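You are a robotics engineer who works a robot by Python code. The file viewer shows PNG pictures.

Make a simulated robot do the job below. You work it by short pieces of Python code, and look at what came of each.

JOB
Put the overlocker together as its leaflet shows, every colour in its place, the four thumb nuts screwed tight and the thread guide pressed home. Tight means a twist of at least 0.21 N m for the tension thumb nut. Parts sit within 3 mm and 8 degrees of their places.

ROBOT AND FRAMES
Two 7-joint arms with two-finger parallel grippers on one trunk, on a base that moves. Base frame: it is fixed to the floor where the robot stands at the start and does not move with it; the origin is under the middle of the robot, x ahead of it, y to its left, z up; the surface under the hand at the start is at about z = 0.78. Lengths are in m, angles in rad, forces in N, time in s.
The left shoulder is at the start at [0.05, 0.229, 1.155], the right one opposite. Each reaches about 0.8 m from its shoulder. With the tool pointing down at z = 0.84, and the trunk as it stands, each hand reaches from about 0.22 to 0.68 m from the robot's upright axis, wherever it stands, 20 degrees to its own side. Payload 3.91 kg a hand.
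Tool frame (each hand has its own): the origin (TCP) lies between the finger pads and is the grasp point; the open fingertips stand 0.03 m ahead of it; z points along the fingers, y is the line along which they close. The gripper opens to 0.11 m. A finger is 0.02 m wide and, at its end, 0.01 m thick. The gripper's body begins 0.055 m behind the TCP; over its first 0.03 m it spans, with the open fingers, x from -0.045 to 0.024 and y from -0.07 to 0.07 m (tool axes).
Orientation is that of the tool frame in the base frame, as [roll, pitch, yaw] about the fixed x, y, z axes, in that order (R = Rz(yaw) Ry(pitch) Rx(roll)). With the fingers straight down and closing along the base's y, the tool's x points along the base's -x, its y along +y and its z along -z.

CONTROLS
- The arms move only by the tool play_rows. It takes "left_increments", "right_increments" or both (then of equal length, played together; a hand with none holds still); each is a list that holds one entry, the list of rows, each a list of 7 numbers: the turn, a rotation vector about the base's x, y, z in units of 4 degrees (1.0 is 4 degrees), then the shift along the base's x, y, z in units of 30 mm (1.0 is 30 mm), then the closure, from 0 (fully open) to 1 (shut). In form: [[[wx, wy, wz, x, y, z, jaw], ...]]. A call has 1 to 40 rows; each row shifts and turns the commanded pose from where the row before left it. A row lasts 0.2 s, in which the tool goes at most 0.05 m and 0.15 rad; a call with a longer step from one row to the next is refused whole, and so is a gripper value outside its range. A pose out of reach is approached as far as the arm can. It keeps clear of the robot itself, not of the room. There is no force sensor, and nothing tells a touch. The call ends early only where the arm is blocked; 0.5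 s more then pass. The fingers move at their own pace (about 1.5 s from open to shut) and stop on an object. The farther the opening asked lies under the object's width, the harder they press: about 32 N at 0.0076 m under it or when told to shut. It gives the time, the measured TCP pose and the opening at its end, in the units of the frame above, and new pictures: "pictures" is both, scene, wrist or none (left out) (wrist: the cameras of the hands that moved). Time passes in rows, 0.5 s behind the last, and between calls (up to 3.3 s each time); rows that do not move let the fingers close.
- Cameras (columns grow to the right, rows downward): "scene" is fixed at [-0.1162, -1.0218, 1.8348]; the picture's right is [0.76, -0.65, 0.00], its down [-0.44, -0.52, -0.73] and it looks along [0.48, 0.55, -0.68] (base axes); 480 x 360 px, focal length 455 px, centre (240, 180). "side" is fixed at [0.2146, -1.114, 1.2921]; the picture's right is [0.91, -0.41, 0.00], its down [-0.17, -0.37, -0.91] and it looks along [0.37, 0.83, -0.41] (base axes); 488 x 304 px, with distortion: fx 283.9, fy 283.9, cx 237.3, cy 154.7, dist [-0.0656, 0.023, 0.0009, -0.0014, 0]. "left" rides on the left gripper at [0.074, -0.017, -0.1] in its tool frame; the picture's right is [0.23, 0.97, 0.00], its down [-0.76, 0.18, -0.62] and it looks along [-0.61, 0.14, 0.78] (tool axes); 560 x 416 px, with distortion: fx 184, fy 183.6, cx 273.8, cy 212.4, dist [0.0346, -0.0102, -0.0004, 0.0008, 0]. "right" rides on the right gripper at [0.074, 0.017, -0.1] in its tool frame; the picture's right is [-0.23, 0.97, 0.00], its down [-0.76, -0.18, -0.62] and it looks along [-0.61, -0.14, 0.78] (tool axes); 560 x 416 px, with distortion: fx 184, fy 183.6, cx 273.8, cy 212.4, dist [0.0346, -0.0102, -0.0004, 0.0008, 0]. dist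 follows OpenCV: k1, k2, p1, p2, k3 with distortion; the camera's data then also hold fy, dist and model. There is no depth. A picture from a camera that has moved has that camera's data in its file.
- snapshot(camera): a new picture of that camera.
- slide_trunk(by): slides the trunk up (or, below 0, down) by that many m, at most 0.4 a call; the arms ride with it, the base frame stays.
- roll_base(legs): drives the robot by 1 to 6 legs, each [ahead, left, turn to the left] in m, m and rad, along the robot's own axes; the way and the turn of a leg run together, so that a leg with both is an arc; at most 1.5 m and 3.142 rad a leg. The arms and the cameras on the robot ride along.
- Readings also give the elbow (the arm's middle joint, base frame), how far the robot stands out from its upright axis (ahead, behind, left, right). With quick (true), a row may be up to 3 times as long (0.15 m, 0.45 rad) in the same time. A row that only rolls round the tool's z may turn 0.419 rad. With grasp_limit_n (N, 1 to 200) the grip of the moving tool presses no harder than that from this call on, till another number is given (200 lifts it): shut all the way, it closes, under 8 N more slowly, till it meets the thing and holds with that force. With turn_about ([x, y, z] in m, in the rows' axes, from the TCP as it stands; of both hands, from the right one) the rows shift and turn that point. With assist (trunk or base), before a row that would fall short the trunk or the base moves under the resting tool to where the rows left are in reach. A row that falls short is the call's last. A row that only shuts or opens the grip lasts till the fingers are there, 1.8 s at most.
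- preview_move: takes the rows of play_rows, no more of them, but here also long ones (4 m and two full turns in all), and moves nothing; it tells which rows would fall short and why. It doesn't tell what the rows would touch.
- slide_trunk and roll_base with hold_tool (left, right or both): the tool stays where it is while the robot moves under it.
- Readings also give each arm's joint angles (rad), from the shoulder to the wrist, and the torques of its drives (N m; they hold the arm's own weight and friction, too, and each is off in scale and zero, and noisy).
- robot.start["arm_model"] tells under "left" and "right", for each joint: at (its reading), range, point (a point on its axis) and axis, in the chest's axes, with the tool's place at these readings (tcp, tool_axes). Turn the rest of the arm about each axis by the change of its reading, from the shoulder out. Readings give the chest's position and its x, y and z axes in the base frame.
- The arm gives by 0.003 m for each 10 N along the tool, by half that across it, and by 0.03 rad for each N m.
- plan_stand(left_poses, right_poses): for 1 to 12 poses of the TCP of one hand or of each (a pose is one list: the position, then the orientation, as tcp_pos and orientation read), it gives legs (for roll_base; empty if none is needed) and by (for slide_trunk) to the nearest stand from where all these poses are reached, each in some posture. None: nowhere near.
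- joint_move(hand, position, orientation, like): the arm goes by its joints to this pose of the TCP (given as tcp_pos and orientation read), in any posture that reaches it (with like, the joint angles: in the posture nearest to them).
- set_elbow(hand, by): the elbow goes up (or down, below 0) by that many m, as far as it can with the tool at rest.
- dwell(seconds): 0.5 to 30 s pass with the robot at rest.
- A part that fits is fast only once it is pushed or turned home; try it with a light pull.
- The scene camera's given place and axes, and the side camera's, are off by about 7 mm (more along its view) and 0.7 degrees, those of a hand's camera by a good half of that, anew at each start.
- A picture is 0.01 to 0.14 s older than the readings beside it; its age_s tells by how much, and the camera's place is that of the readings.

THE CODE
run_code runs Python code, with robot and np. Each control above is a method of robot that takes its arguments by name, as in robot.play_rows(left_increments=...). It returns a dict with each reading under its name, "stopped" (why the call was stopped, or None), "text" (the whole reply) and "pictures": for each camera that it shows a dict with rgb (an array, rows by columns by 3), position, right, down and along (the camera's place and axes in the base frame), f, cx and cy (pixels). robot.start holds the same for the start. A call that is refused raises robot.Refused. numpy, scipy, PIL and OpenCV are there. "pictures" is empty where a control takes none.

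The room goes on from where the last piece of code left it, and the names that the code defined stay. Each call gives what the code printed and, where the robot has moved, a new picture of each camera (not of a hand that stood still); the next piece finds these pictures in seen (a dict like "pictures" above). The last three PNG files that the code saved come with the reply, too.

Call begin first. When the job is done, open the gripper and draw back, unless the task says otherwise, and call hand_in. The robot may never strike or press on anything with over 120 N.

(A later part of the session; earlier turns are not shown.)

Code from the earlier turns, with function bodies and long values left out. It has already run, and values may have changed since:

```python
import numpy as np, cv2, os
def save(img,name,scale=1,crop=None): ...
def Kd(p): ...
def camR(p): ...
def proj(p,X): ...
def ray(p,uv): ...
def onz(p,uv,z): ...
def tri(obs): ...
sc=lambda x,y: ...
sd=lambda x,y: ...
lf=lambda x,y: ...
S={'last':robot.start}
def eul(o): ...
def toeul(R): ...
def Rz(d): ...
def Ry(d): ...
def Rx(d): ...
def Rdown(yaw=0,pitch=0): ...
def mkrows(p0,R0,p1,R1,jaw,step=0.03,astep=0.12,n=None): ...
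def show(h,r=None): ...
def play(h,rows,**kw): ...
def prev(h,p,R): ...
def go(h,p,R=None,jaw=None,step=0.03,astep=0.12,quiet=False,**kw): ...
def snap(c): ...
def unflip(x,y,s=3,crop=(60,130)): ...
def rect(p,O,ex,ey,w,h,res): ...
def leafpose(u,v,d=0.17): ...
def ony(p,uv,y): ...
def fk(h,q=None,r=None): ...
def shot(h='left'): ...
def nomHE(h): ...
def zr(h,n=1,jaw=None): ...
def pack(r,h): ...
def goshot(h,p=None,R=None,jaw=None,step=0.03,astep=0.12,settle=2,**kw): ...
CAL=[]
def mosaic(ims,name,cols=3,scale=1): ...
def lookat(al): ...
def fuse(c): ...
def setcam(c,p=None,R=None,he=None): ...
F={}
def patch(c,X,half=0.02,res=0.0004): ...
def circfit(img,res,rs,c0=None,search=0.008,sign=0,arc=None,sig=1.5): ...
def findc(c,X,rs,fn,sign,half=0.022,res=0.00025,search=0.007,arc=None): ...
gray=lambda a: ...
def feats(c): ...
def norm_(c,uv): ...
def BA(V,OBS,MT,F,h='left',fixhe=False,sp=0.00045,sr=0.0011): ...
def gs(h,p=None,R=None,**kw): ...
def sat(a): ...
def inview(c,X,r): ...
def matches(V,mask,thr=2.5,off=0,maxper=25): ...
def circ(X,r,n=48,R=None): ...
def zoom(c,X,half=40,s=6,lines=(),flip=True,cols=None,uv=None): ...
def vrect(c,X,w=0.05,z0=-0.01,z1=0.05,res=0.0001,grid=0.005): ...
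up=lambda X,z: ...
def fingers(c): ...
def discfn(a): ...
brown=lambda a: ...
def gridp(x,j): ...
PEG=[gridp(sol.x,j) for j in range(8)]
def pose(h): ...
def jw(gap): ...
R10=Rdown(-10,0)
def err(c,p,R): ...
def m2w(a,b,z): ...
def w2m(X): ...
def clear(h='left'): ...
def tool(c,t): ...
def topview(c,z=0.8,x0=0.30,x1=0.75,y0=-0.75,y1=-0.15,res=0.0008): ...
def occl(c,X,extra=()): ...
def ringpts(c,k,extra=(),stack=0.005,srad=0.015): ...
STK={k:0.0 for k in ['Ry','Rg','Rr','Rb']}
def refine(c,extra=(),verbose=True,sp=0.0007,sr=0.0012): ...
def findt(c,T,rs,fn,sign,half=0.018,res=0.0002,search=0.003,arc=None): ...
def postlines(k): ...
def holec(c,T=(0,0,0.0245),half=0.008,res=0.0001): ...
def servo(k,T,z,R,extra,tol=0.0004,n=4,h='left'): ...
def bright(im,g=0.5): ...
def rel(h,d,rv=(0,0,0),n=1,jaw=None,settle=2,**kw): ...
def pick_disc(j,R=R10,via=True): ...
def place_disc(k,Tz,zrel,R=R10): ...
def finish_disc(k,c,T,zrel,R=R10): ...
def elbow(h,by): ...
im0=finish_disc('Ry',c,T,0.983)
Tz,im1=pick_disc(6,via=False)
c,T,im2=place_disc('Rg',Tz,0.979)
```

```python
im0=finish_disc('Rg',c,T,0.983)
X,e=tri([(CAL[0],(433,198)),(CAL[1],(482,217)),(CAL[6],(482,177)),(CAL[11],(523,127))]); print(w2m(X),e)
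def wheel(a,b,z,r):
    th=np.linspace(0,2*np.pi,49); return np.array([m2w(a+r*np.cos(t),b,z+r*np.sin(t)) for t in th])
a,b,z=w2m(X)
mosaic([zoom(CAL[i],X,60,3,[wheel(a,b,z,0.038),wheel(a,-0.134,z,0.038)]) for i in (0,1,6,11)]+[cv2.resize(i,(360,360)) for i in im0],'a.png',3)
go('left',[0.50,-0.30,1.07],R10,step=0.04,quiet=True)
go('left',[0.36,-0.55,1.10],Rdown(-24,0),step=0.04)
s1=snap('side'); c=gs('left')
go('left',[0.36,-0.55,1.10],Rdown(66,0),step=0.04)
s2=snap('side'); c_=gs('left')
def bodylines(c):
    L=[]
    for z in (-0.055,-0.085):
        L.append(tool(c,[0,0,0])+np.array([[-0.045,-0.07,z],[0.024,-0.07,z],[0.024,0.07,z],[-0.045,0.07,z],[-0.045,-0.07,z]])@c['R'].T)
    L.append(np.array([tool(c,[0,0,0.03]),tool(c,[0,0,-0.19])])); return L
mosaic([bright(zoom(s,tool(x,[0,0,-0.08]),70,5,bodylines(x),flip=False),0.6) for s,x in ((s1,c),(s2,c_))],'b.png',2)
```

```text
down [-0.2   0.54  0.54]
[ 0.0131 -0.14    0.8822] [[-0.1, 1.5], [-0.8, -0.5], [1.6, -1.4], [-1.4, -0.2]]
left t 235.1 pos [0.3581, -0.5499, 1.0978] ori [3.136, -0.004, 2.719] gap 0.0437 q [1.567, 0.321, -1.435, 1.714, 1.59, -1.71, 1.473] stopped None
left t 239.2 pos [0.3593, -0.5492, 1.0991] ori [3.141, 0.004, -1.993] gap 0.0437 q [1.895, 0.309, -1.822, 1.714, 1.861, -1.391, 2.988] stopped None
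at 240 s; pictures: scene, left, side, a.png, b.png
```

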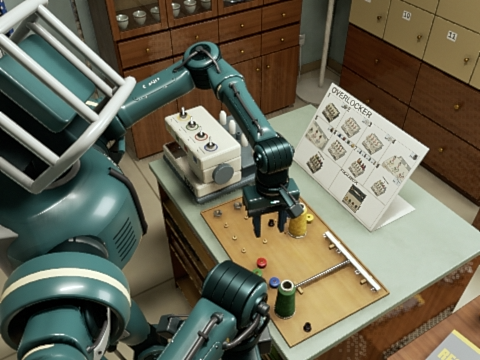

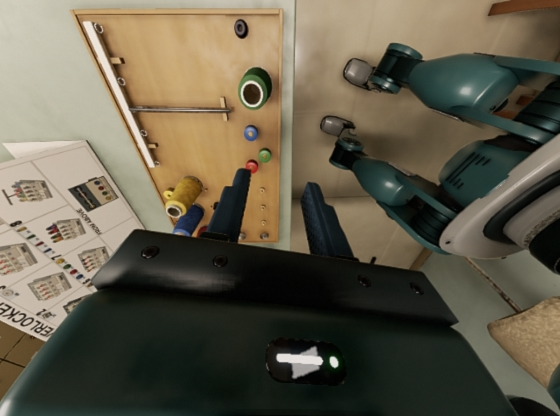

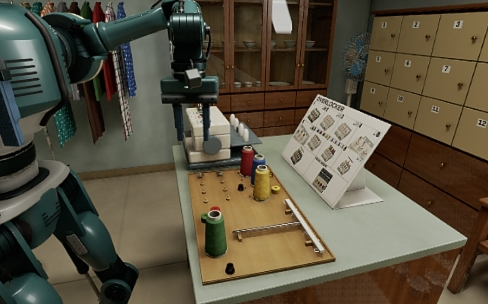

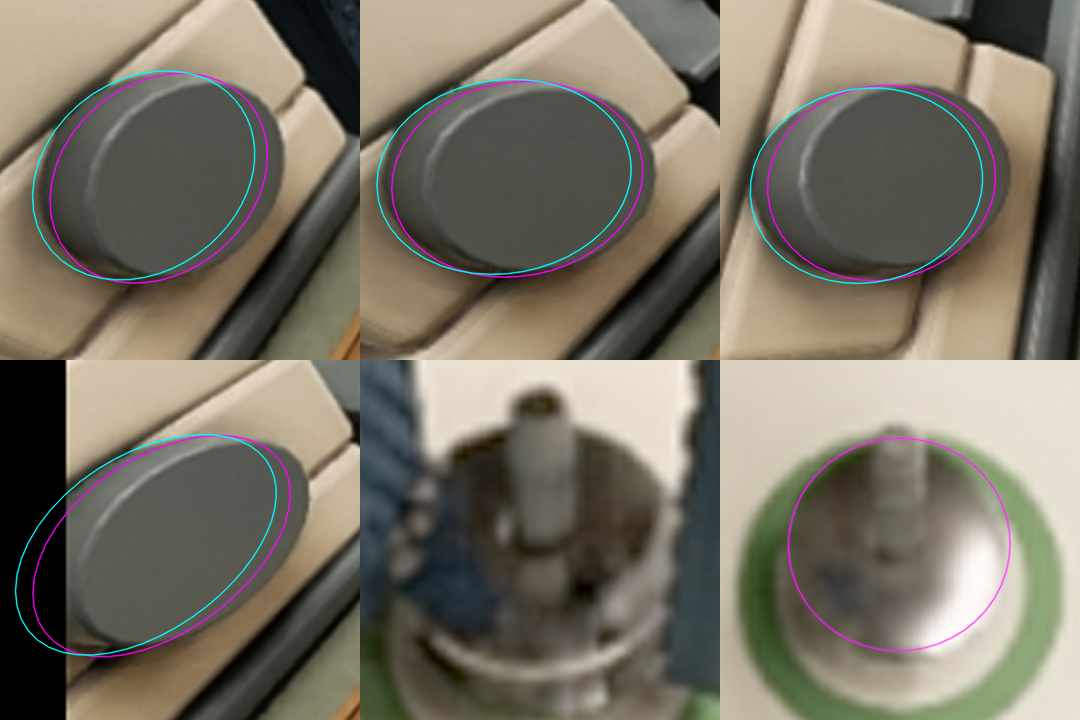

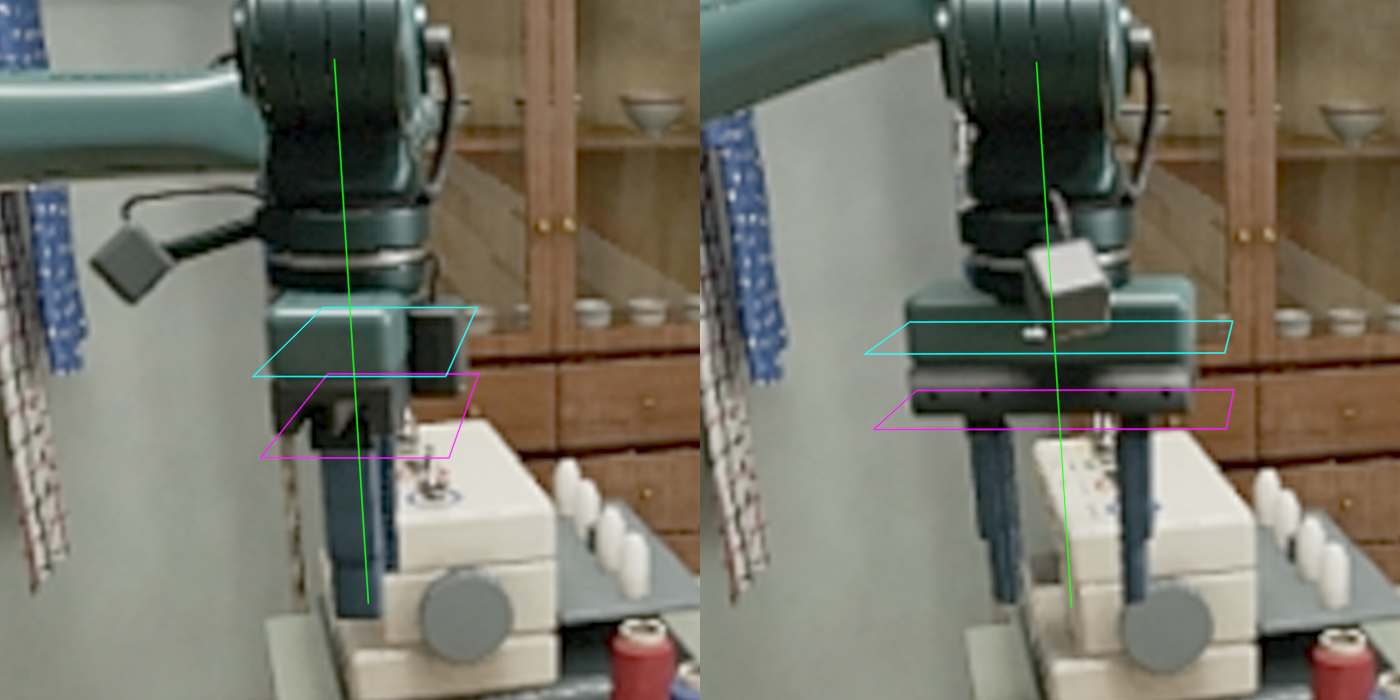

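```python
R80=Rdown(80,0)
go('left',[0.42,-0.35,1.07],Rdown(66,0),step=0.04,quiet=True)
go('left',up(PEG[3],1.06),R80,step=0.04,quiet=True)
go('left',up(PEG[3],0.95),R80,step=0.04); elbow('left',0.07); print(clear())
Tz,im1=pick_disc(3,R80,via=False)
go('left',up(PEG[3],1.06),R80,step=0.04,quiet=True)
go('left',up(PEG[3],1.06),R10,astep=0.3 if False else 0.14,quiet=True)
c,T,im2=place_disc('Rr',Tz,0.979)
mosaic([cv2.resize(i,(300,300)) for i in im1+im2],'a.png',6,0.8)
```

```text
left t 244.1 pos [0.4619, -0.2163, 0.9497] ori [3.135, 0.008, -1.739] gap 0.0437 q [1.712, 1.372, -2.094, 2.063, 1.408, -1.229, 2.613] stopped None
elbow [0.35, 0.0264, 1.2722] [2.002, 1.314, -2.44, 2.059, 1.45, -1.133, 2.627]
0.15411652666583214
peg off [-0.3 -0.7  0. ] score 2.07 clear 0.072 elbow [0.3748, 0.0008, 1.2184]
gap 0.0269 Tz 0.0237 grasp err [-0.8 -1.3]
refine {'Rb': 39, 'Rg': 36, 'Rr': 37, 'Ry': 39} dp [-0.19  0.41 -0.33] dr [ 0.   0.  -0.4] res 0.07
T [-0.73  0.08 23.69] area 23.69
  e [-0.31  0.52  0.08] [-1.7 -1.8  2.9]
  e [ 0.41 -1.36 -0.7 ] [-2.4 -2.1  2.6]
  e [ 0.26  0.69 -0.73] [-1.3 -2.   2.6]
  e [0.14 0.78 0.45] [-1.4 -2.4  2.8]
  e [ 0.23 -0.64  0.51] [-1.9 -2.5  2.7]
  in [ 0.8   0.08 -7.72] [3.82, 0.0, 7.01, 1.81, 0.03, 0.15, 0.16]
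at 265 s; pictures: scene, left, side, a.png
```

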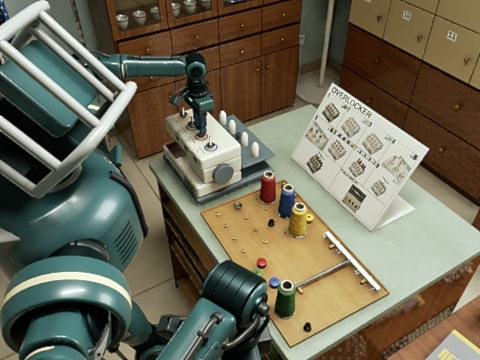

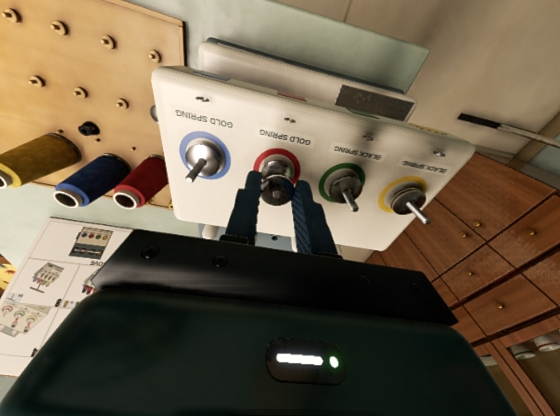

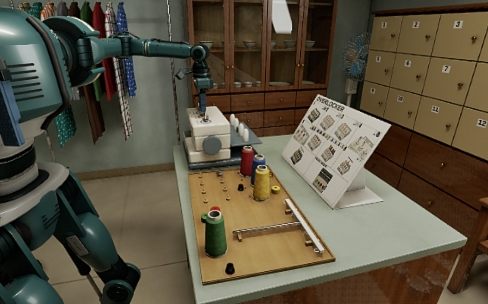

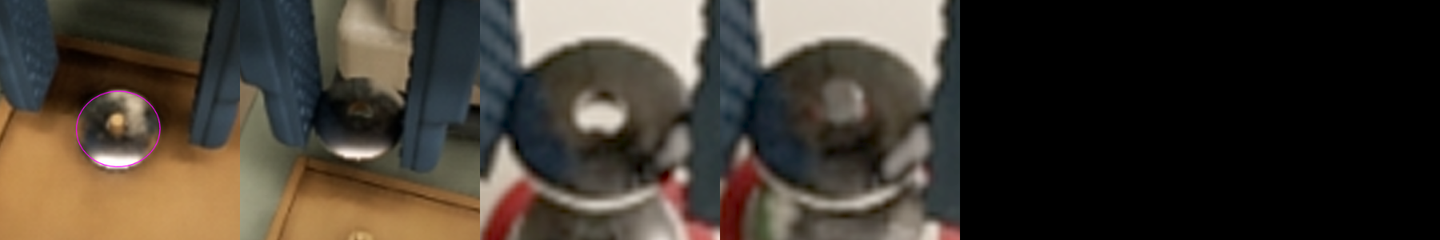

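```python
im0=finish_disc('Rr',c,T,0.983)
def clear2(h='left'):
    P_=fk(h)[0]; seg=np.vstack([np.linspace(P_[i],P_[i+1],25) for i in (1,2,3,4)])
    q=np.array([w2m(x) for x in seg]); lo=np.array([-0.053,-0.135,0.78]); hi=np.array([0.082,0.135,0.965])
    d1=np.linalg.norm(np.maximum(np.maximum(lo-q,q-hi),0),axis=1).min()
    d2=min(np.linalg.norm(seg-up(F[k],1.008),axis=1).min() for k in STK)
    return round(d1,3),round(d2,3)
go('left',up(PEG[7],1.06),R10,step=0.04,quiet=True)
go('left',up(PEG[7],1.06),R80,astep=0.14,quiet=True)
go('left',up(PEG[7],0.93),R80,step=0.04); elbow('left',0.09); print(clear2())
go('left',up(PEG[7],0.87),R80,step=0.02); elbow('left',0.05); print(clear2(),fk('left')[0])
mosaic(im0,'a.png',2)
```

```text
down [ 0.4  -0.18  1.75]
left t 275.0 pos [0.5323, -0.2298, 0.9301] ori [3.138, -0.005, -1.747] gap 0.0438 q [1.23, 1.236, -1.559, 1.749, 1.408, -1.286, 2.428] stopped None
elbow [0.3913, -0.0228, 1.2846] [1.97, 1.094, -2.505, 1.756, 1.67, -0.976, 2.438]
(np.float64(0.172), np.float64(0.16))
left t 278.0 pos [0.5344, -0.2336, 0.8696] ori [3.142, 0.001, -1.744] gap 0.0438 q [1.66, 1.091, -2.26, 1.667, 1.552, -0.96, 2.464] stopped None
elbow [0.4053, -0.0481, 1.2591] [1.752, 1.016, -2.449, 1.648, 1.628, -0.846, 2.464]
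(np.float64(0.123), np.float64(0.123)) [[ 0.1018 -0.2453  1.2411]
 [ 0.1326 -0.1888  1.2411]
 [ 0.2128 -0.1424  1.2499]
 [ 0.4085 -0.0468  1.2573]
 [ 0.461  -0.1006  1.1943]
 [ 0.5348 -0.2341  1.0588]
 [ 0.5348 -0.2339  1.0038]
 [ 0.5348 -0.2336  0.8688]]
at 279 s; pictures: scene, left, side, a.png
```

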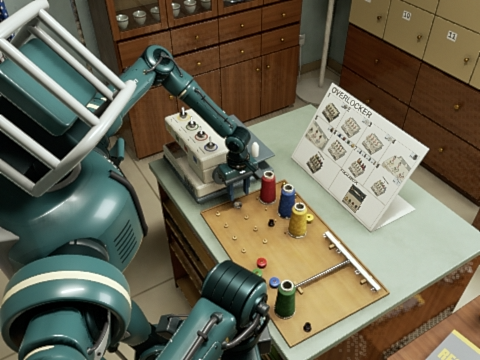

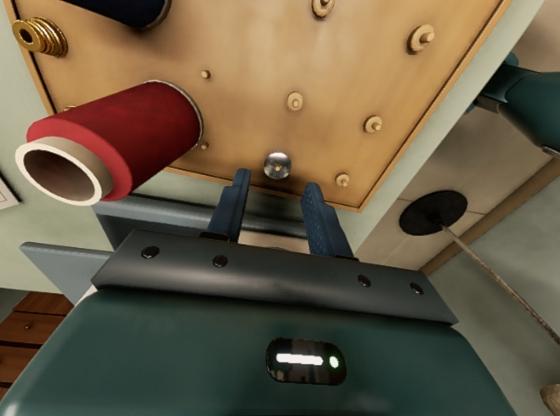

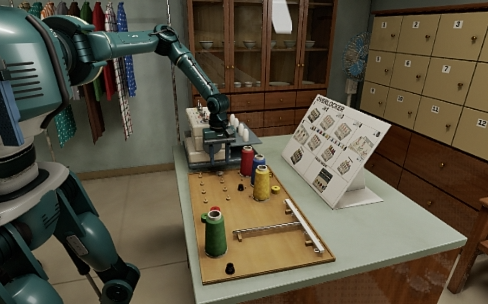

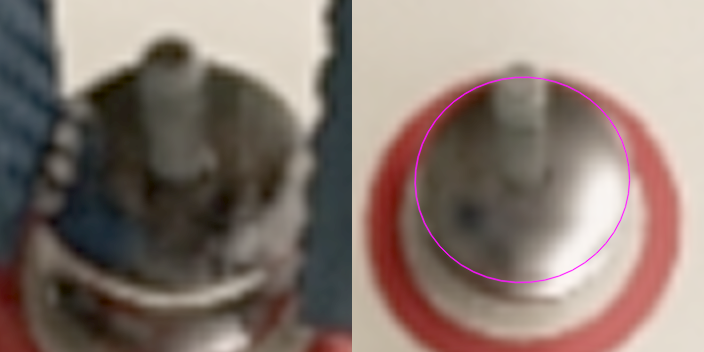

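```python
gview=[fuse(dict(goshot('left',settle=0)))]
Tz,im1=pick_disc(7,R80,via=False)
go('left',up(PEG[7],1.06),R80,step=0.04,quiet=True)
go('left',up(PEG[7],1.06),R10,astep=0.14,quiet=True)
c,T,im2=place_disc('Rb',Tz,0.979)
mosaic([cv2.resize(i,(300,300)) for i in im1+im2],'a.png',4,0.8)
```

```text
peg off [-0.4 -1.1  0. ] score 2.1 clear 0.076 elbow [0.3996, -0.0285, 1.2127]
gap 0.0269 Tz 0.0242 grasp err [0.3 0. ]
refine {'Rb': 35, 'Rg': 39, 'Rr': 31} dp [ 0.31 -0.09 -0.83] dr [-0.2 -0.1 -0.5] res 0.1
T [ 0.71  0.12 24.19] area 24.26
  e [0.16 0.38 0.06] [ 3.6 -1.6  0.3]
  e [ 1.13 -0.55  0.36] [ 4.3 -1.4  0.2]
  e [-1.4   0.01 -0.07] [ 4.4 -2.7 -0.7]
  e [0.15 0.91 0.29] [ 4.3 -2.1 -0.4]
  e [0.91 0.23 0.3 ] [ 4.1 -1.6  0.2]
  in [-0.01 -0.39 -6.97] [4.43, -3.55, 6.76, 1.69, 0.09, 0.22, 0.11]
at 299 s; pictures: scene, left, side, a.png
```

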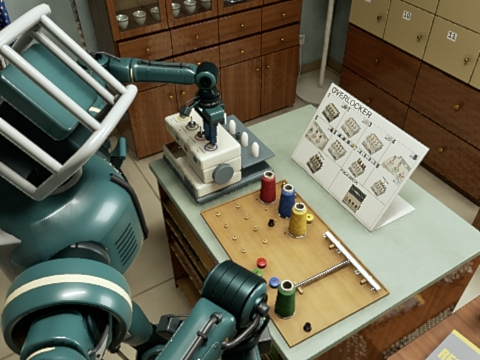

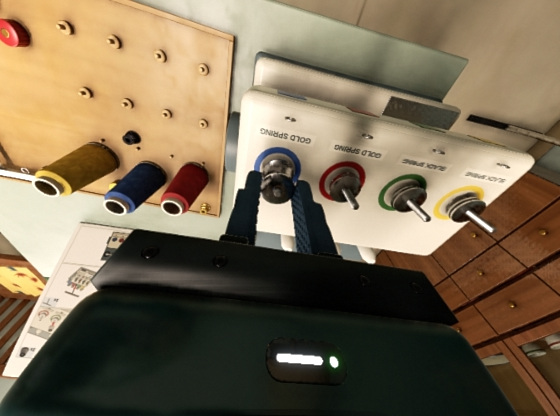

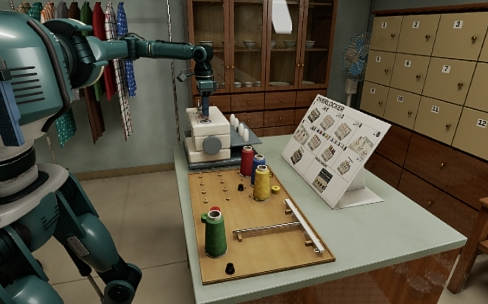

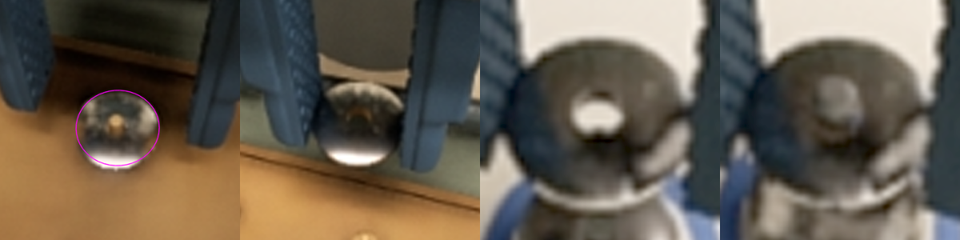

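```python
im0=finish_disc('Rb',c,T,0.983)
R60=Rdown(-10,55)
print(prev('left',m2w(-0.04,0.0,1.045),R60))
go('left',m2w(-0.04,0.0,1.07),Rdown(-10,25),jaw=0,quiet=True)
cl=gs('left',m2w(-0.04,0.0,1.045),R60); show('left')
cl=refine(cl)
mosaic([bright(vrect(cl,up(F[k],0.965),0.04,-0.005,0.045,res=0.000125),0.7) for k in STK],'a.png',4)
```

```text
down [-0.11 -0.7   0.48]
every row is in reach
left t 305.2 pos [0.5014, -0.0109, 1.0446] ori [-3.135, 0.959, 2.977] gap 0.1099 q [2.087, 2.466, -2.019, 2.213, 1.031, -0.775, 0.194] stopped None
refine {'Rb': 24, 'Rg': 39, 'Rr': 39, 'Ry': 39} dp [ 0.37 -0.38 -0.09] dr [ 0.6 -0.4 -0.7] res 0.13
at 305 s; pictures: scene, left, side, a.png
```

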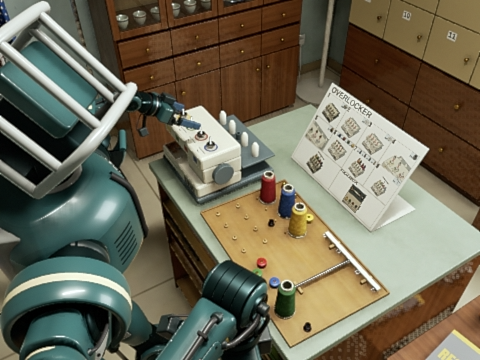

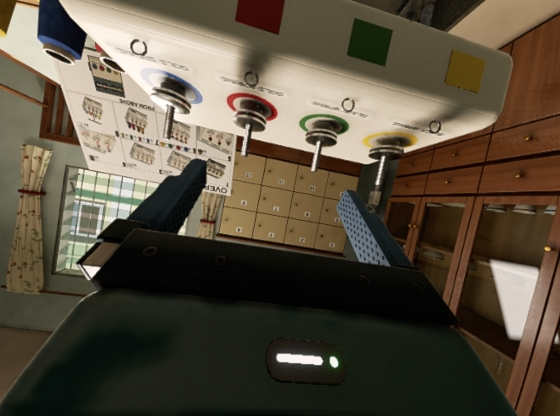

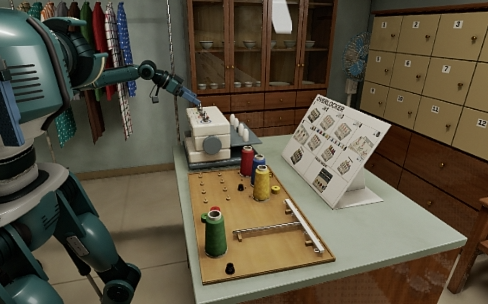

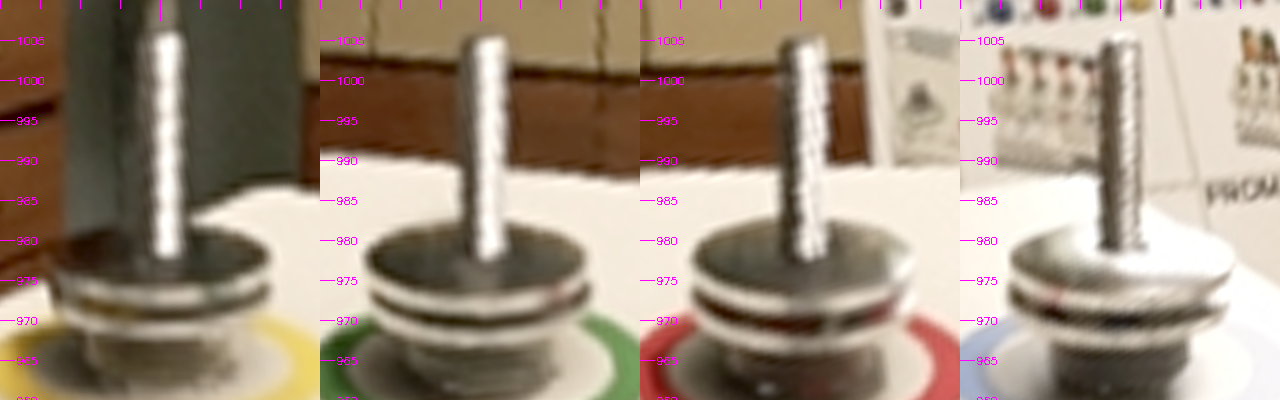

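```python
TIP=1.0055
go('left',m2w(-0.04,0.0,1.07),Rdown(-10,25),quiet=True)
go('left',[0.52,-0.28,1.07],R10,step=0.04,jaw=jw(0.06),quiet=True)
SV=[]
for p,y,pt in [([0.54,-0.34,0.94],-10,0),([0.60,-0.36,0.95],-10,0),([0.72,-0.32,0.95],-10,0),([0.71,-0.33,0.95],60,0),([0.70,-0.37,0.95],-80,0),([0.69,-0.42,0.95],-110,0)]:
    t=prev('left',p,Rdown(y,pt))
    if 'every' not in t: print(p,y,t); continue
    SV.append(gs('left',p,Rdown(y,pt),astep=0.14)); print(clear2())
mosaic([c['rgb'][:260,60:500] for c in SV],'a.png',3,1.2)
```

```text
(np.float64(0.217), np.float64(0.193))
(np.float64(0.229), np.float64(0.202))
(np.float64(0.222), np.float64(0.208))
(np.float64(0.227), np.float64(0.212))
(np.float64(0.235), np.float64(0.223))
(np.float64(0.269), np.float64(0.264))
at 321 s; pictures: scene, left, side, a.png
```

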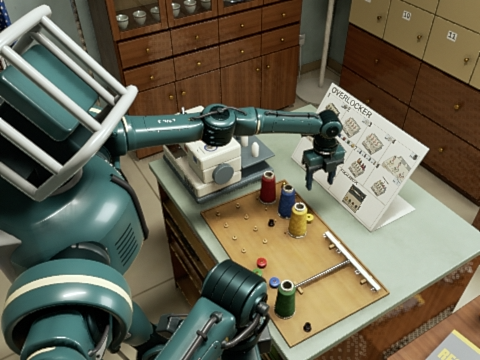

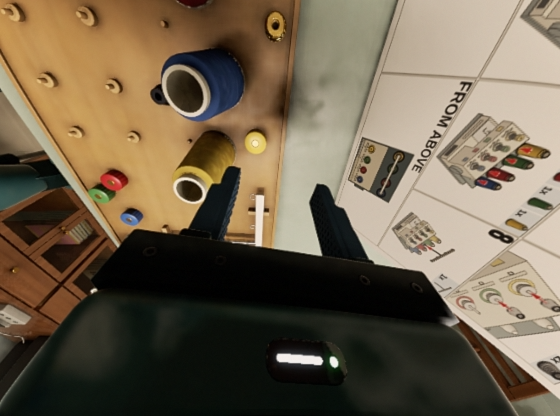

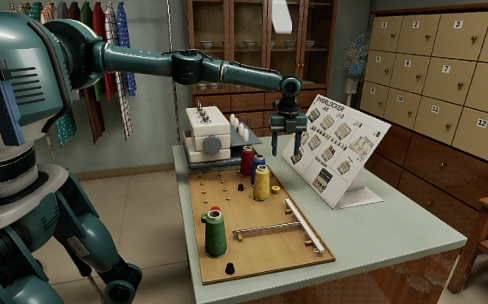

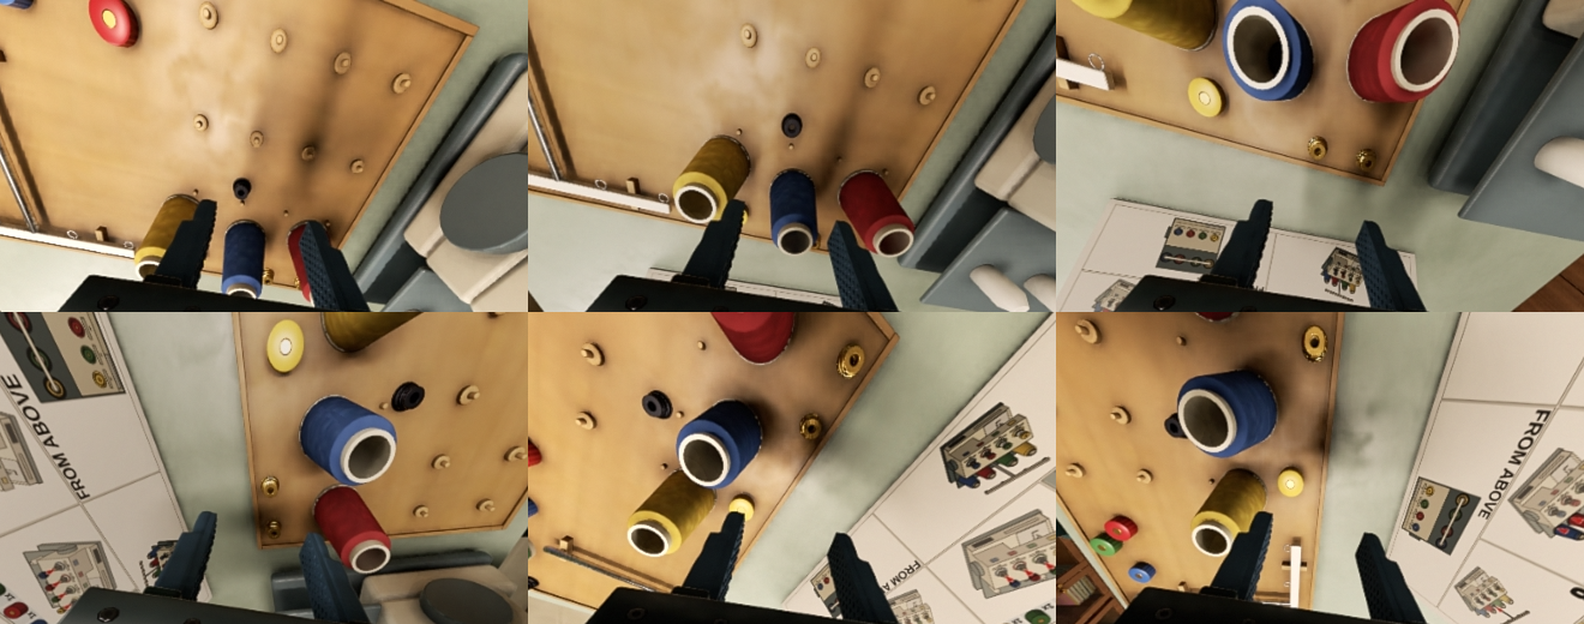

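```python
def mp(i,x,y): return (60+(x-528*(i%3)+.5)/1.2-.5,(y-312*(i//3)+.5)/1.2-.5)
m3={'sb1':{0:(241,190),1:(792,127),3:(412,398),4:(654,403)},'sg1':{2:(1365,161),3:(272,530),4:(853,361)},'sg2':{2:(1318,151),3:(269,487),4:(812,428),5:(1316,343)},'ny':{2:(1205,98),3:(285,346),5:(1290,484)}}
for k,v in m3.items():
    F[k],e=tri([(SV[i],mp(i,*uv)) for i,uv in v.items()]); print(k,F[k],e)
vs=[]
for k,fn,sg,rs in (('sb1',gray,1,[0.0033]),('sg1',gray,1,[0.0033]),('sg2',gray,1,[0.0033])):
    for i in m3[k]: vs.append(bright(patch(SV[i],F[k],0.016,0.00016),0.6))
mosaic(vs,'a.png',6)
mosaic([bright(vrect(c,up(F[k],0.786),0.04,-0.015,0.035,res=0.000125),0.6) for c,k in ((CAL[13],'sb1'),(CAL[12],'sb1'),(gview[0],'sg2'),(CAL[13],'nr' ))],'b.png',4)
```

```text
sb1 [ 0.5622 -0.3563  0.8002] [[0.5, 0.1], [0.6, -0.6], [-1.0, 0.3], [-0.5, 1.4]]
sg1 [ 0.7125 -0.2631  0.7953] [[0.7, 0.6], [0.2, -0.4], [-0.4, 0.6]]
sg2 [ 0.703  -0.317   0.7949] [[-0.6, -0.7], [-0.5, 0.4], [0.3, 0.0], [-0.4, -0.4]]
ny [ 0.662  -0.4217  0.803 ] [[-0.4, -0.5], [-0.5, 0.6], [-0.1, -0.0]]
at 321 s; pictures: a.png, b.png
```

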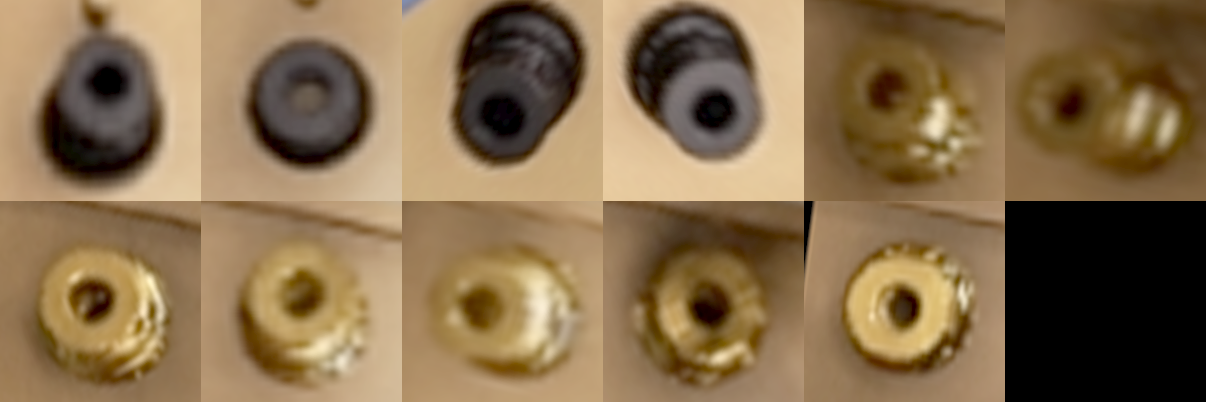

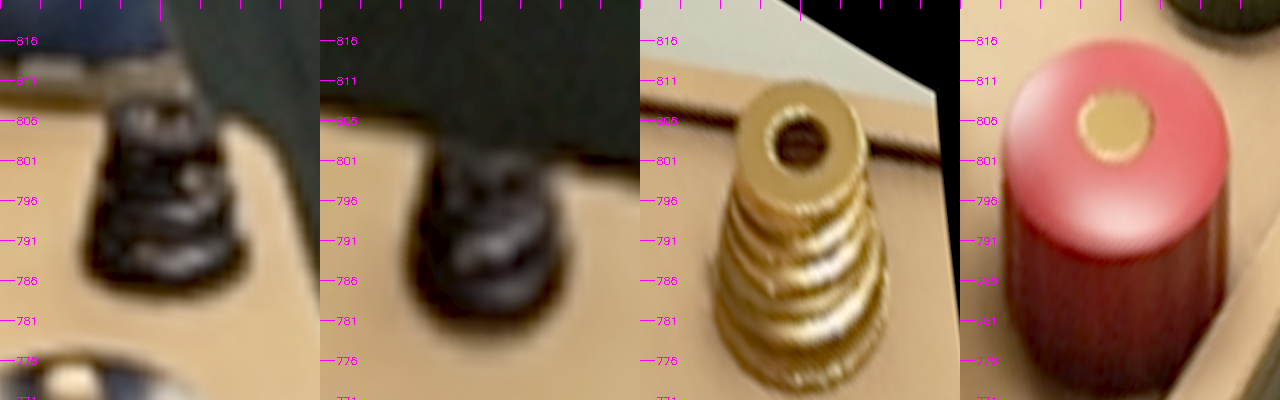

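```python
def fit3(views,X,rs,fn,sign,half=0.014,search=0.004,it=2,res=0.0002,arc=None,zfix=None):
    X=np.array(X,float)
    for _ in range(it):
        obs=[];vs=[];rr=[]
        for c in views:
            W,r,s,v=findc(c,X,rs,fn,sign,half=half,search=search,res=res,arc=arc); obs.append((c,proj(c,W)[0])); vs.append(v); rr.append(r)
        X,e=tri(obs) if zfix is None else (np.mean([onz(c,u,zfix) for c,u in obs],0),0)
        search=0.0015
    return X,np.abs(e).max(),np.median(rr),vs
allv=[]
F['sb1'],e,r,vs=fit3([SV[0],SV[3],SV[4],CAL[0],CAL[8],CAL[9],CAL[10]],up(F['sb1'],0.805),[0.0035],gray,1); print(F['sb1'],e,r); allv+=vs
F['sg1'],e,r,vs=fit3([SV[2],SV[3],SV[4]],[0.7105,-0.2645,0.805],[0.0035],gray,1); print(F['sg1'],e,r); allv+=vs
F['sg2'],e,r,vs=fit3([SV[2],SV[3],SV[4],SV[5],gview[0]],[0.702,-0.318,0.805],[0.0035],gray,1); print(F['sg2'],e,r); allv+=vs
mosaic([bright(v,0.6) for v in allv],'a.png',8)
allv=[]
for k,vv in (('cr',[SV[1],SV[2],SV[3],gview[0],CAL[7]]),('cb',[SV[1],SV[2],SV[3],SV[4],SV[5]]),('cy',[SV[1],SV[4],SV[5],CAL[3],CAL[4]])):
    F[k],e,r,vs=fit3(vv,F[k],[0.012,0.0125,0.013],gray,1,half=0.025,res=0.0004); print(k,F[k],e,r); allv+=vs
mosaic(allv,'b.png',10)
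mosaic([bright(vrect(c,up(F[k],0.786),0.07,-0.015,0.125,res=0.0003,grid=0.01),0.7) for c,k in ((CAL[13],'cr'),(CAL[0],'cr'),(gview[0],'cr'),(CAL[11],'cb'),(CAL[11],'cy'))],'c.png',5)
```

```text
[ 0.563  -0.3571  0.8056] 0.6 0.0035
[ 0.7112 -0.263   0.805 ] 0.1 0.0035
[ 0.7016 -0.3172  0.8045] 0.4 0.0035
cr [ 0.6307 -0.2679  0.898 ] 0.4 0.012227345297528508
cb [ 0.6333 -0.352   0.8977] 0.8 0.012250517440780163
cy [ 0.6026 -0.4298  0.8975] 0.9 0.012174243547516185
at 321 s; pictures: a.png, b.png, c.png
```

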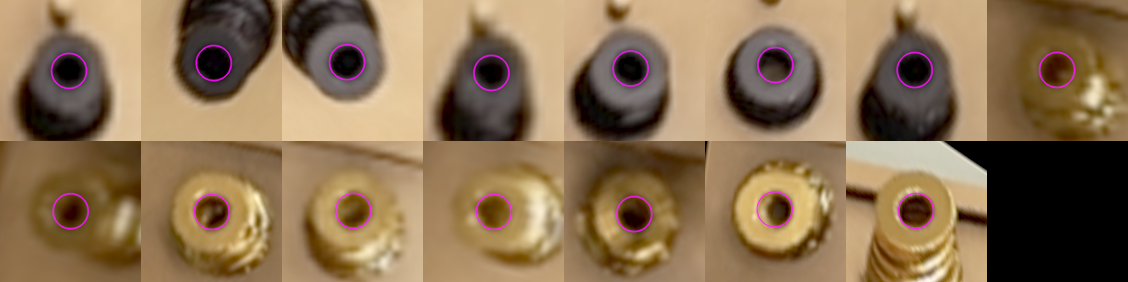

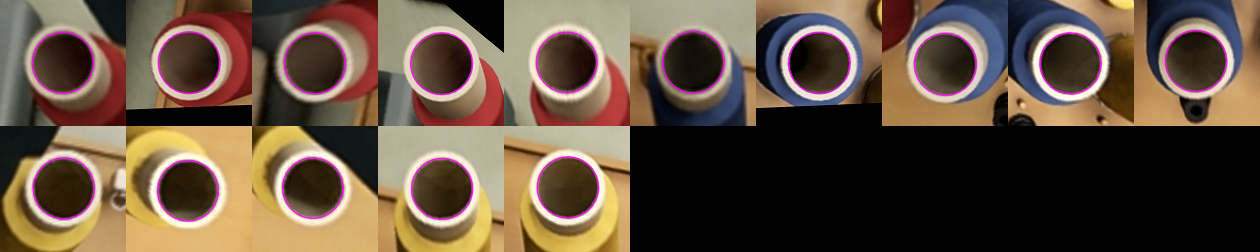

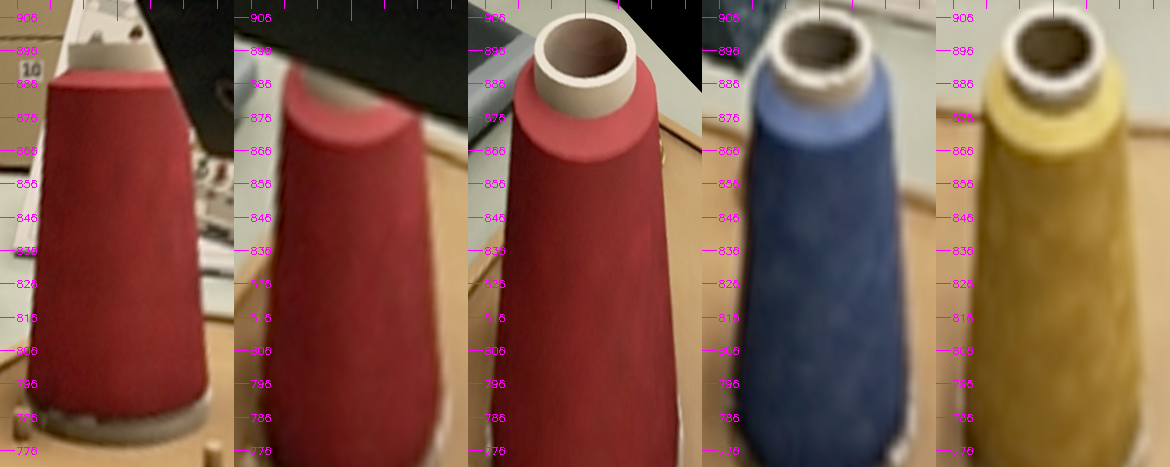

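```python
R15=Rdown(-10,15)
def springlines(top): return [circ(top,0.0035),circ(top,0.008),circ(top-[0,0,0.018],0.0105)]
def hover_spring(k,R,zh=0.012):
    X=F[k]; G=up(X,0.792)-0.03*R[:,2]
    go('left',G+[0,0,0.07],R,step=0.03,jaw=jw(0.04),quiet=True)
    c=gs('left',G+[0,0,0.022],R,step=0.015)
    W,r,s,v=findc(c,X,[0.0035],gray,1,half=0.012,search=0.003,res=0.0002); d=W-X; print('spring off',(d*1e3).round(1),round(s,2),'hand err',err(c,G+[0,0,0.022],R),clear2())
    return c,G,d
go('left',[0.55,-0.36,0.97],R10,astep=0.14,quiet=True)
go('left',[0.545,-0.355,0.93],R15,quiet=True)
c,G,d=hover_spring('sb1',R15)
save(bright(zoom(c,F['sb1'],50,6,springlines(F['sb1'])),0.7),'a.png')
```

```text
spring off [ 3.3 -4.1  0. ] 1.71 hand err (array([-0. , -1.2, -0.5]), array([ 1.1, -3.8, -1.1])) (np.float64(0.148), np.float64(0.141))
at 327 s; pictures: scene, left, side, a.png
```

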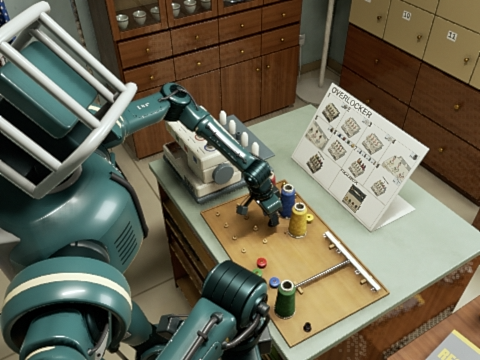

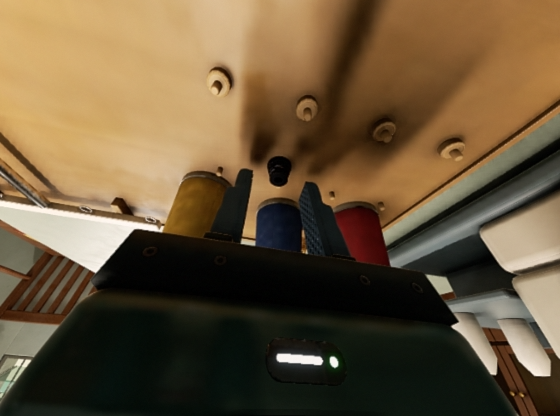

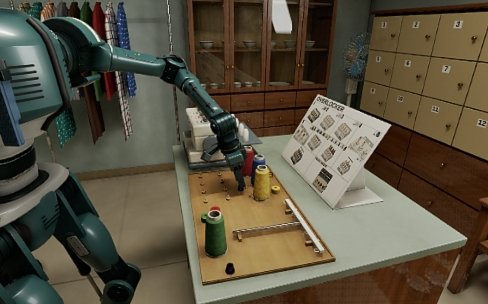

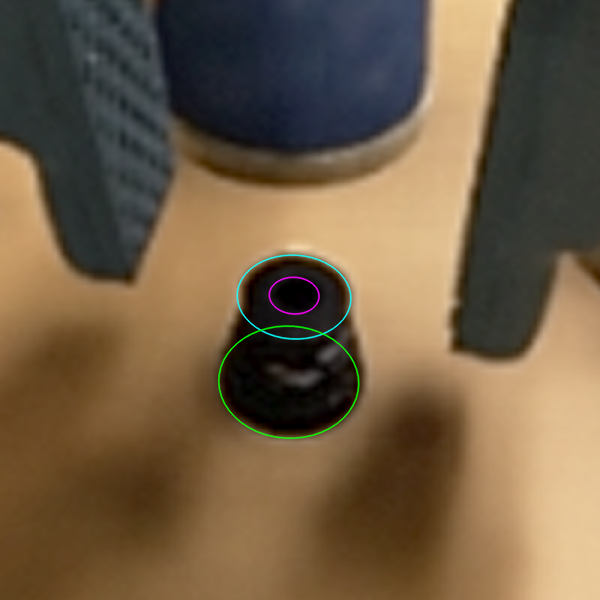

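```python
def darkfn(a):
    g=gray(a); n=g.shape[0]//2; w=n//2; return np.minimum(g,np.percentile(g[n-w:n+w,n-w:n+w],65))
def sptop(c,X,gold=False):
    W,r,s,v=findc(c,X,[0.0033],gray if gold else darkfn,1,half=0.012,search=0.0018,res=0.0002)
    return W,s,v
W,s,v=sptop(c,F['sb1']); print((W-F['sb1'])*1e3,s)
def grab_spring(k,G,R,gold=False,force=20):
    c0=gs('left',G,R,step=0.006); W,s,v0=sptop(c0,F[k],gold); print('at grasp: spring off',((W-F[k])*1e3).round(1),'hand',err(c0,G,R))
    r=play('left',zr('left',5,1.0),grasp_limit_n=force,pictures='wrist'); cg=fuse(pack(r,'left'))
    p=(c0['p']+cg['p'])/2; Tt=cg['R'].T@(F[k]-p); Tt[1]=0; ax=cg['R'].T@np.array([0,0,1.])
    print('gap',cg['gap'],'Ttop',(Tt*1e3).round(1))
    rel('left',[0,0,0.02],n=3,settle=0)
    ch=rel('left',[0,0,0.05],n=2,settle=1)
    W,s,v=sptop(ch,tool(ch,Tt),gold); print('in hand off',((W-tool(ch,Tt))*1e3).round(1),'gap',ch['gap'])
    return Tt,ax,[bright(zoom(x,t,25,8,springlines(t)),0.6) for x,t in ((c0,F[k]),(cg,F[k]),(ch,tool(ch,Tt)))]
Tt,ax,im1=grab_spring('sb1',G,R15)
mosaic(im1,'a.png',3)
```

```text
[ 0.2929 -0.6124  0.    ] 1.1599887910428655
at grasp: spring off [ 0.3 -0.   0. ] hand (array([-0.9,  1.1,  0.6]), array([ 0.7, -3.2, -1.3]))
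gap 0.019 Ttop [-4.4  0.  17.9]
in hand off [ 0.5 -0.1  0. ] gap 0.019
at 332 s; pictures: scene, left, side, a.png
```

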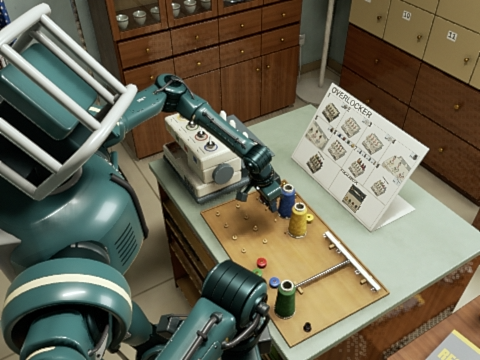

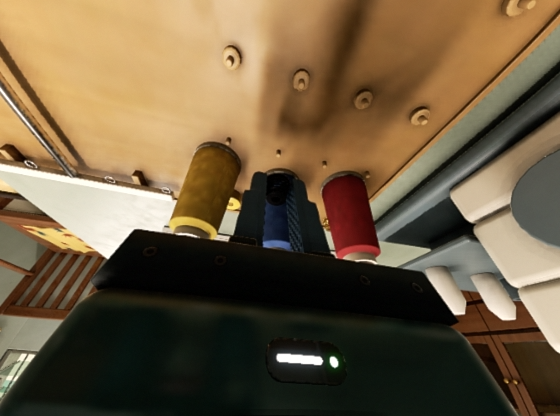

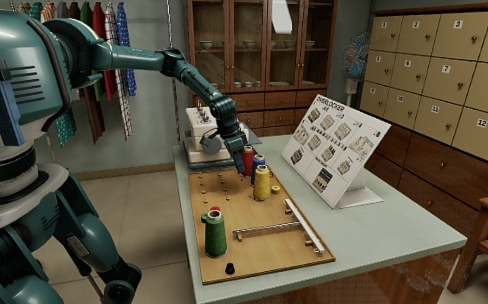

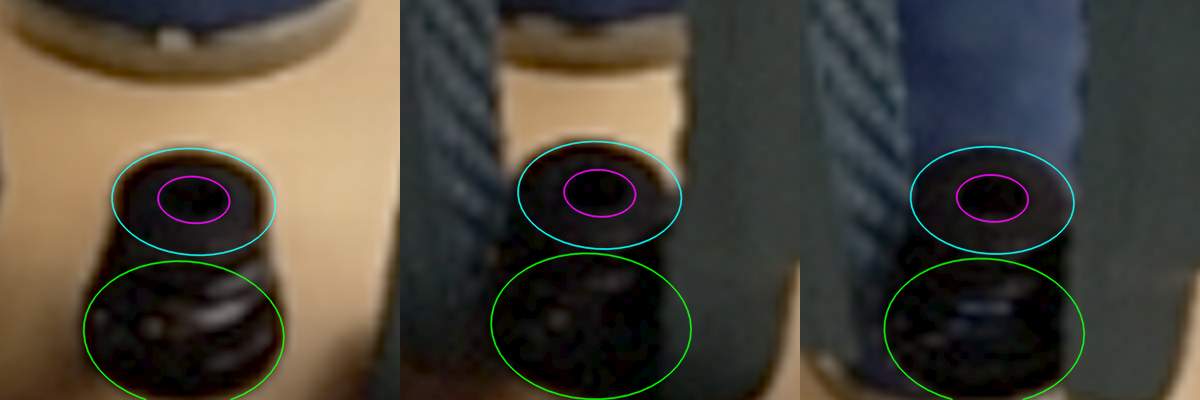

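```python
SX=[(0.014,0.012,0.038)]
for k in STK: STK[k]=0.018
def align(k,Tb,R,extra,z0=0.012,zmin=0.005,tol=0.0005,n=6,tip=None):
    tip=TIP if tip is None else tip
    c=refine(gs('left',up(F[k],tip+z0+0.006)-R@Tb,R,step=0.01),extra,verbose=False); z=tip+z0
    for i in range(n):
        e=tool(c,Tb)-up(F[k],z); g=1.0 if i<1 else 0.7
        c=refine(rel('left',-e*[g,g,1],n=2),extra,verbose=False); e=tool(c,Tb)-up(F[k],z); print('  e',(e*1e3).round(2),err(c,c['p'],R)[1])
        if i>=1 and np.hypot(*e[:2])<tol: break
        z=max(z-0.003,tip+zmin)
    return c
def carry(k,Tb,R,zc=1.03):
    p0,R0=pose('left'); zt=(up(F[k],zc)-R@Tb)[2]
    go('left',up(p0,zt),R0,step=0.04,quiet=True)
    go('left',up(F[k],zc)-R@Tb,R,step=0.04,astep=0.14,quiet=True)
Tb=Tt-0.018*ax
carry('Ry',Tb,R15)
c=align('Ry',Tb,R15,SX)
W,s,v=sptop(c,tool(c,Tt)); print('in hand off',((W-tool(c,Tt))*1e3).round(1),'gap',c['gap'])
mosaic([bright(zoom(c,tool(c,Tb),35,8,L),0.5) for L in ([],springlines(tool(c,Tt))+[np.array([up(F['Ry'],0.98),up(F['Ry'],TIP)])])],'a.png',2)
```

```text
e [-0.78 -0.78  0.74] [-2.5  0.8 -0.1]
  e [-0.6  -0.9  -0.86] [-2.3  1.2 -0.6]
  e [-0.74  0.48  0.5 ] [-2.5  1.8 -0.5]
  e [ 0.09 -0.2   0.41] [-2.6  1.4 -0.5]
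in hand off [ 0.3 -0.4  0. ] gap 0.019
at 341 s; pictures: scene, left, side, a.png
```

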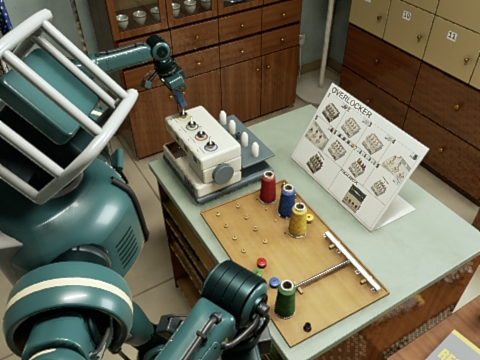

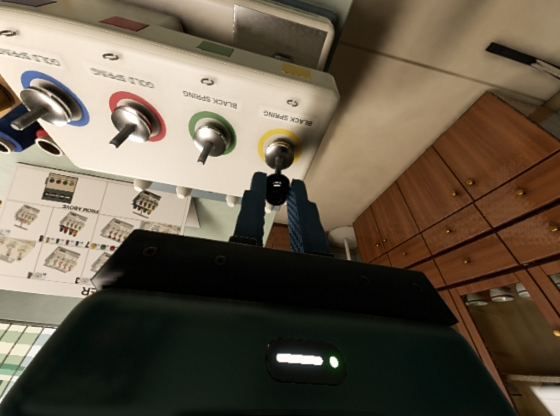

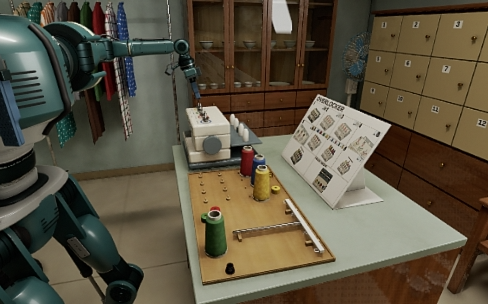

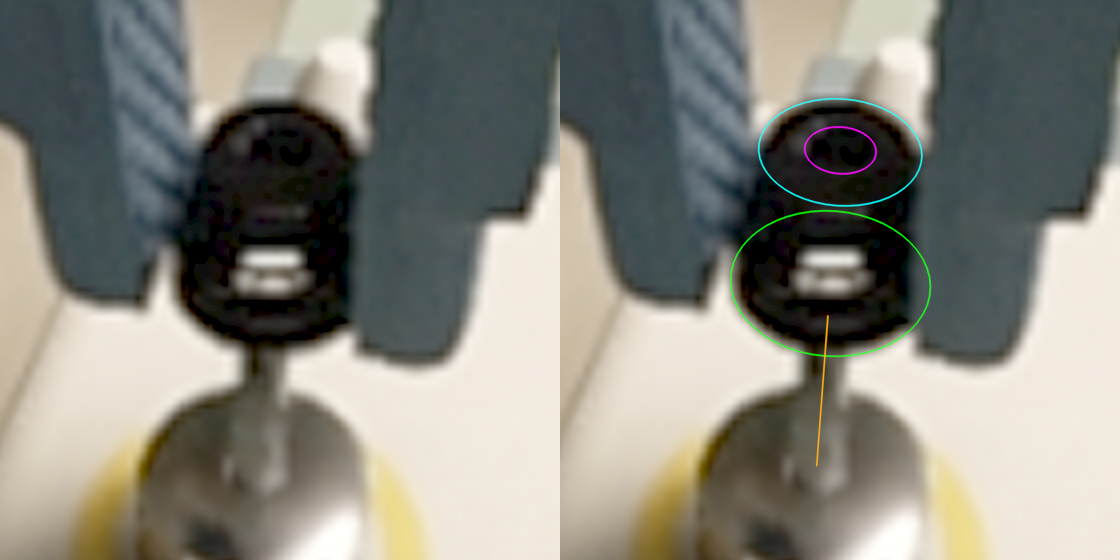

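```python
def lower(k,c,Tb,z,extra,n=5,g=0.5):
    e=tool(c,Tb)-up(F[k],z)
    c=refine(rel('left',-e*[g,g,1],n=n),extra,verbose=False); print('  at',((tool(c,Tb)-up(F[k],z))*1e3).round(2),'z',round(z,4),S['last']['left_joint torques'],c['gap'])
    return c
def spim(c,Tt): return bright(zoom(c,tool(c,Tt)-[0,0,0.012],28,6,springlines(tool(c,Tt))),0.5)
ims=[spim(c,Tt)]
c=lower('Ry',c,Tb,TIP-0.005,SX); ims.append(spim(c,Tt))
mosaic(ims,'a.png',2)
```

```text
at [ 0.25 -0.36  0.02] z 1.0005 [0.84, 0.14, 7.25, 1.6, 0.07, 0.48, 0.12] 0.019
at 342 s; pictures: scene, left, side, a.png
```

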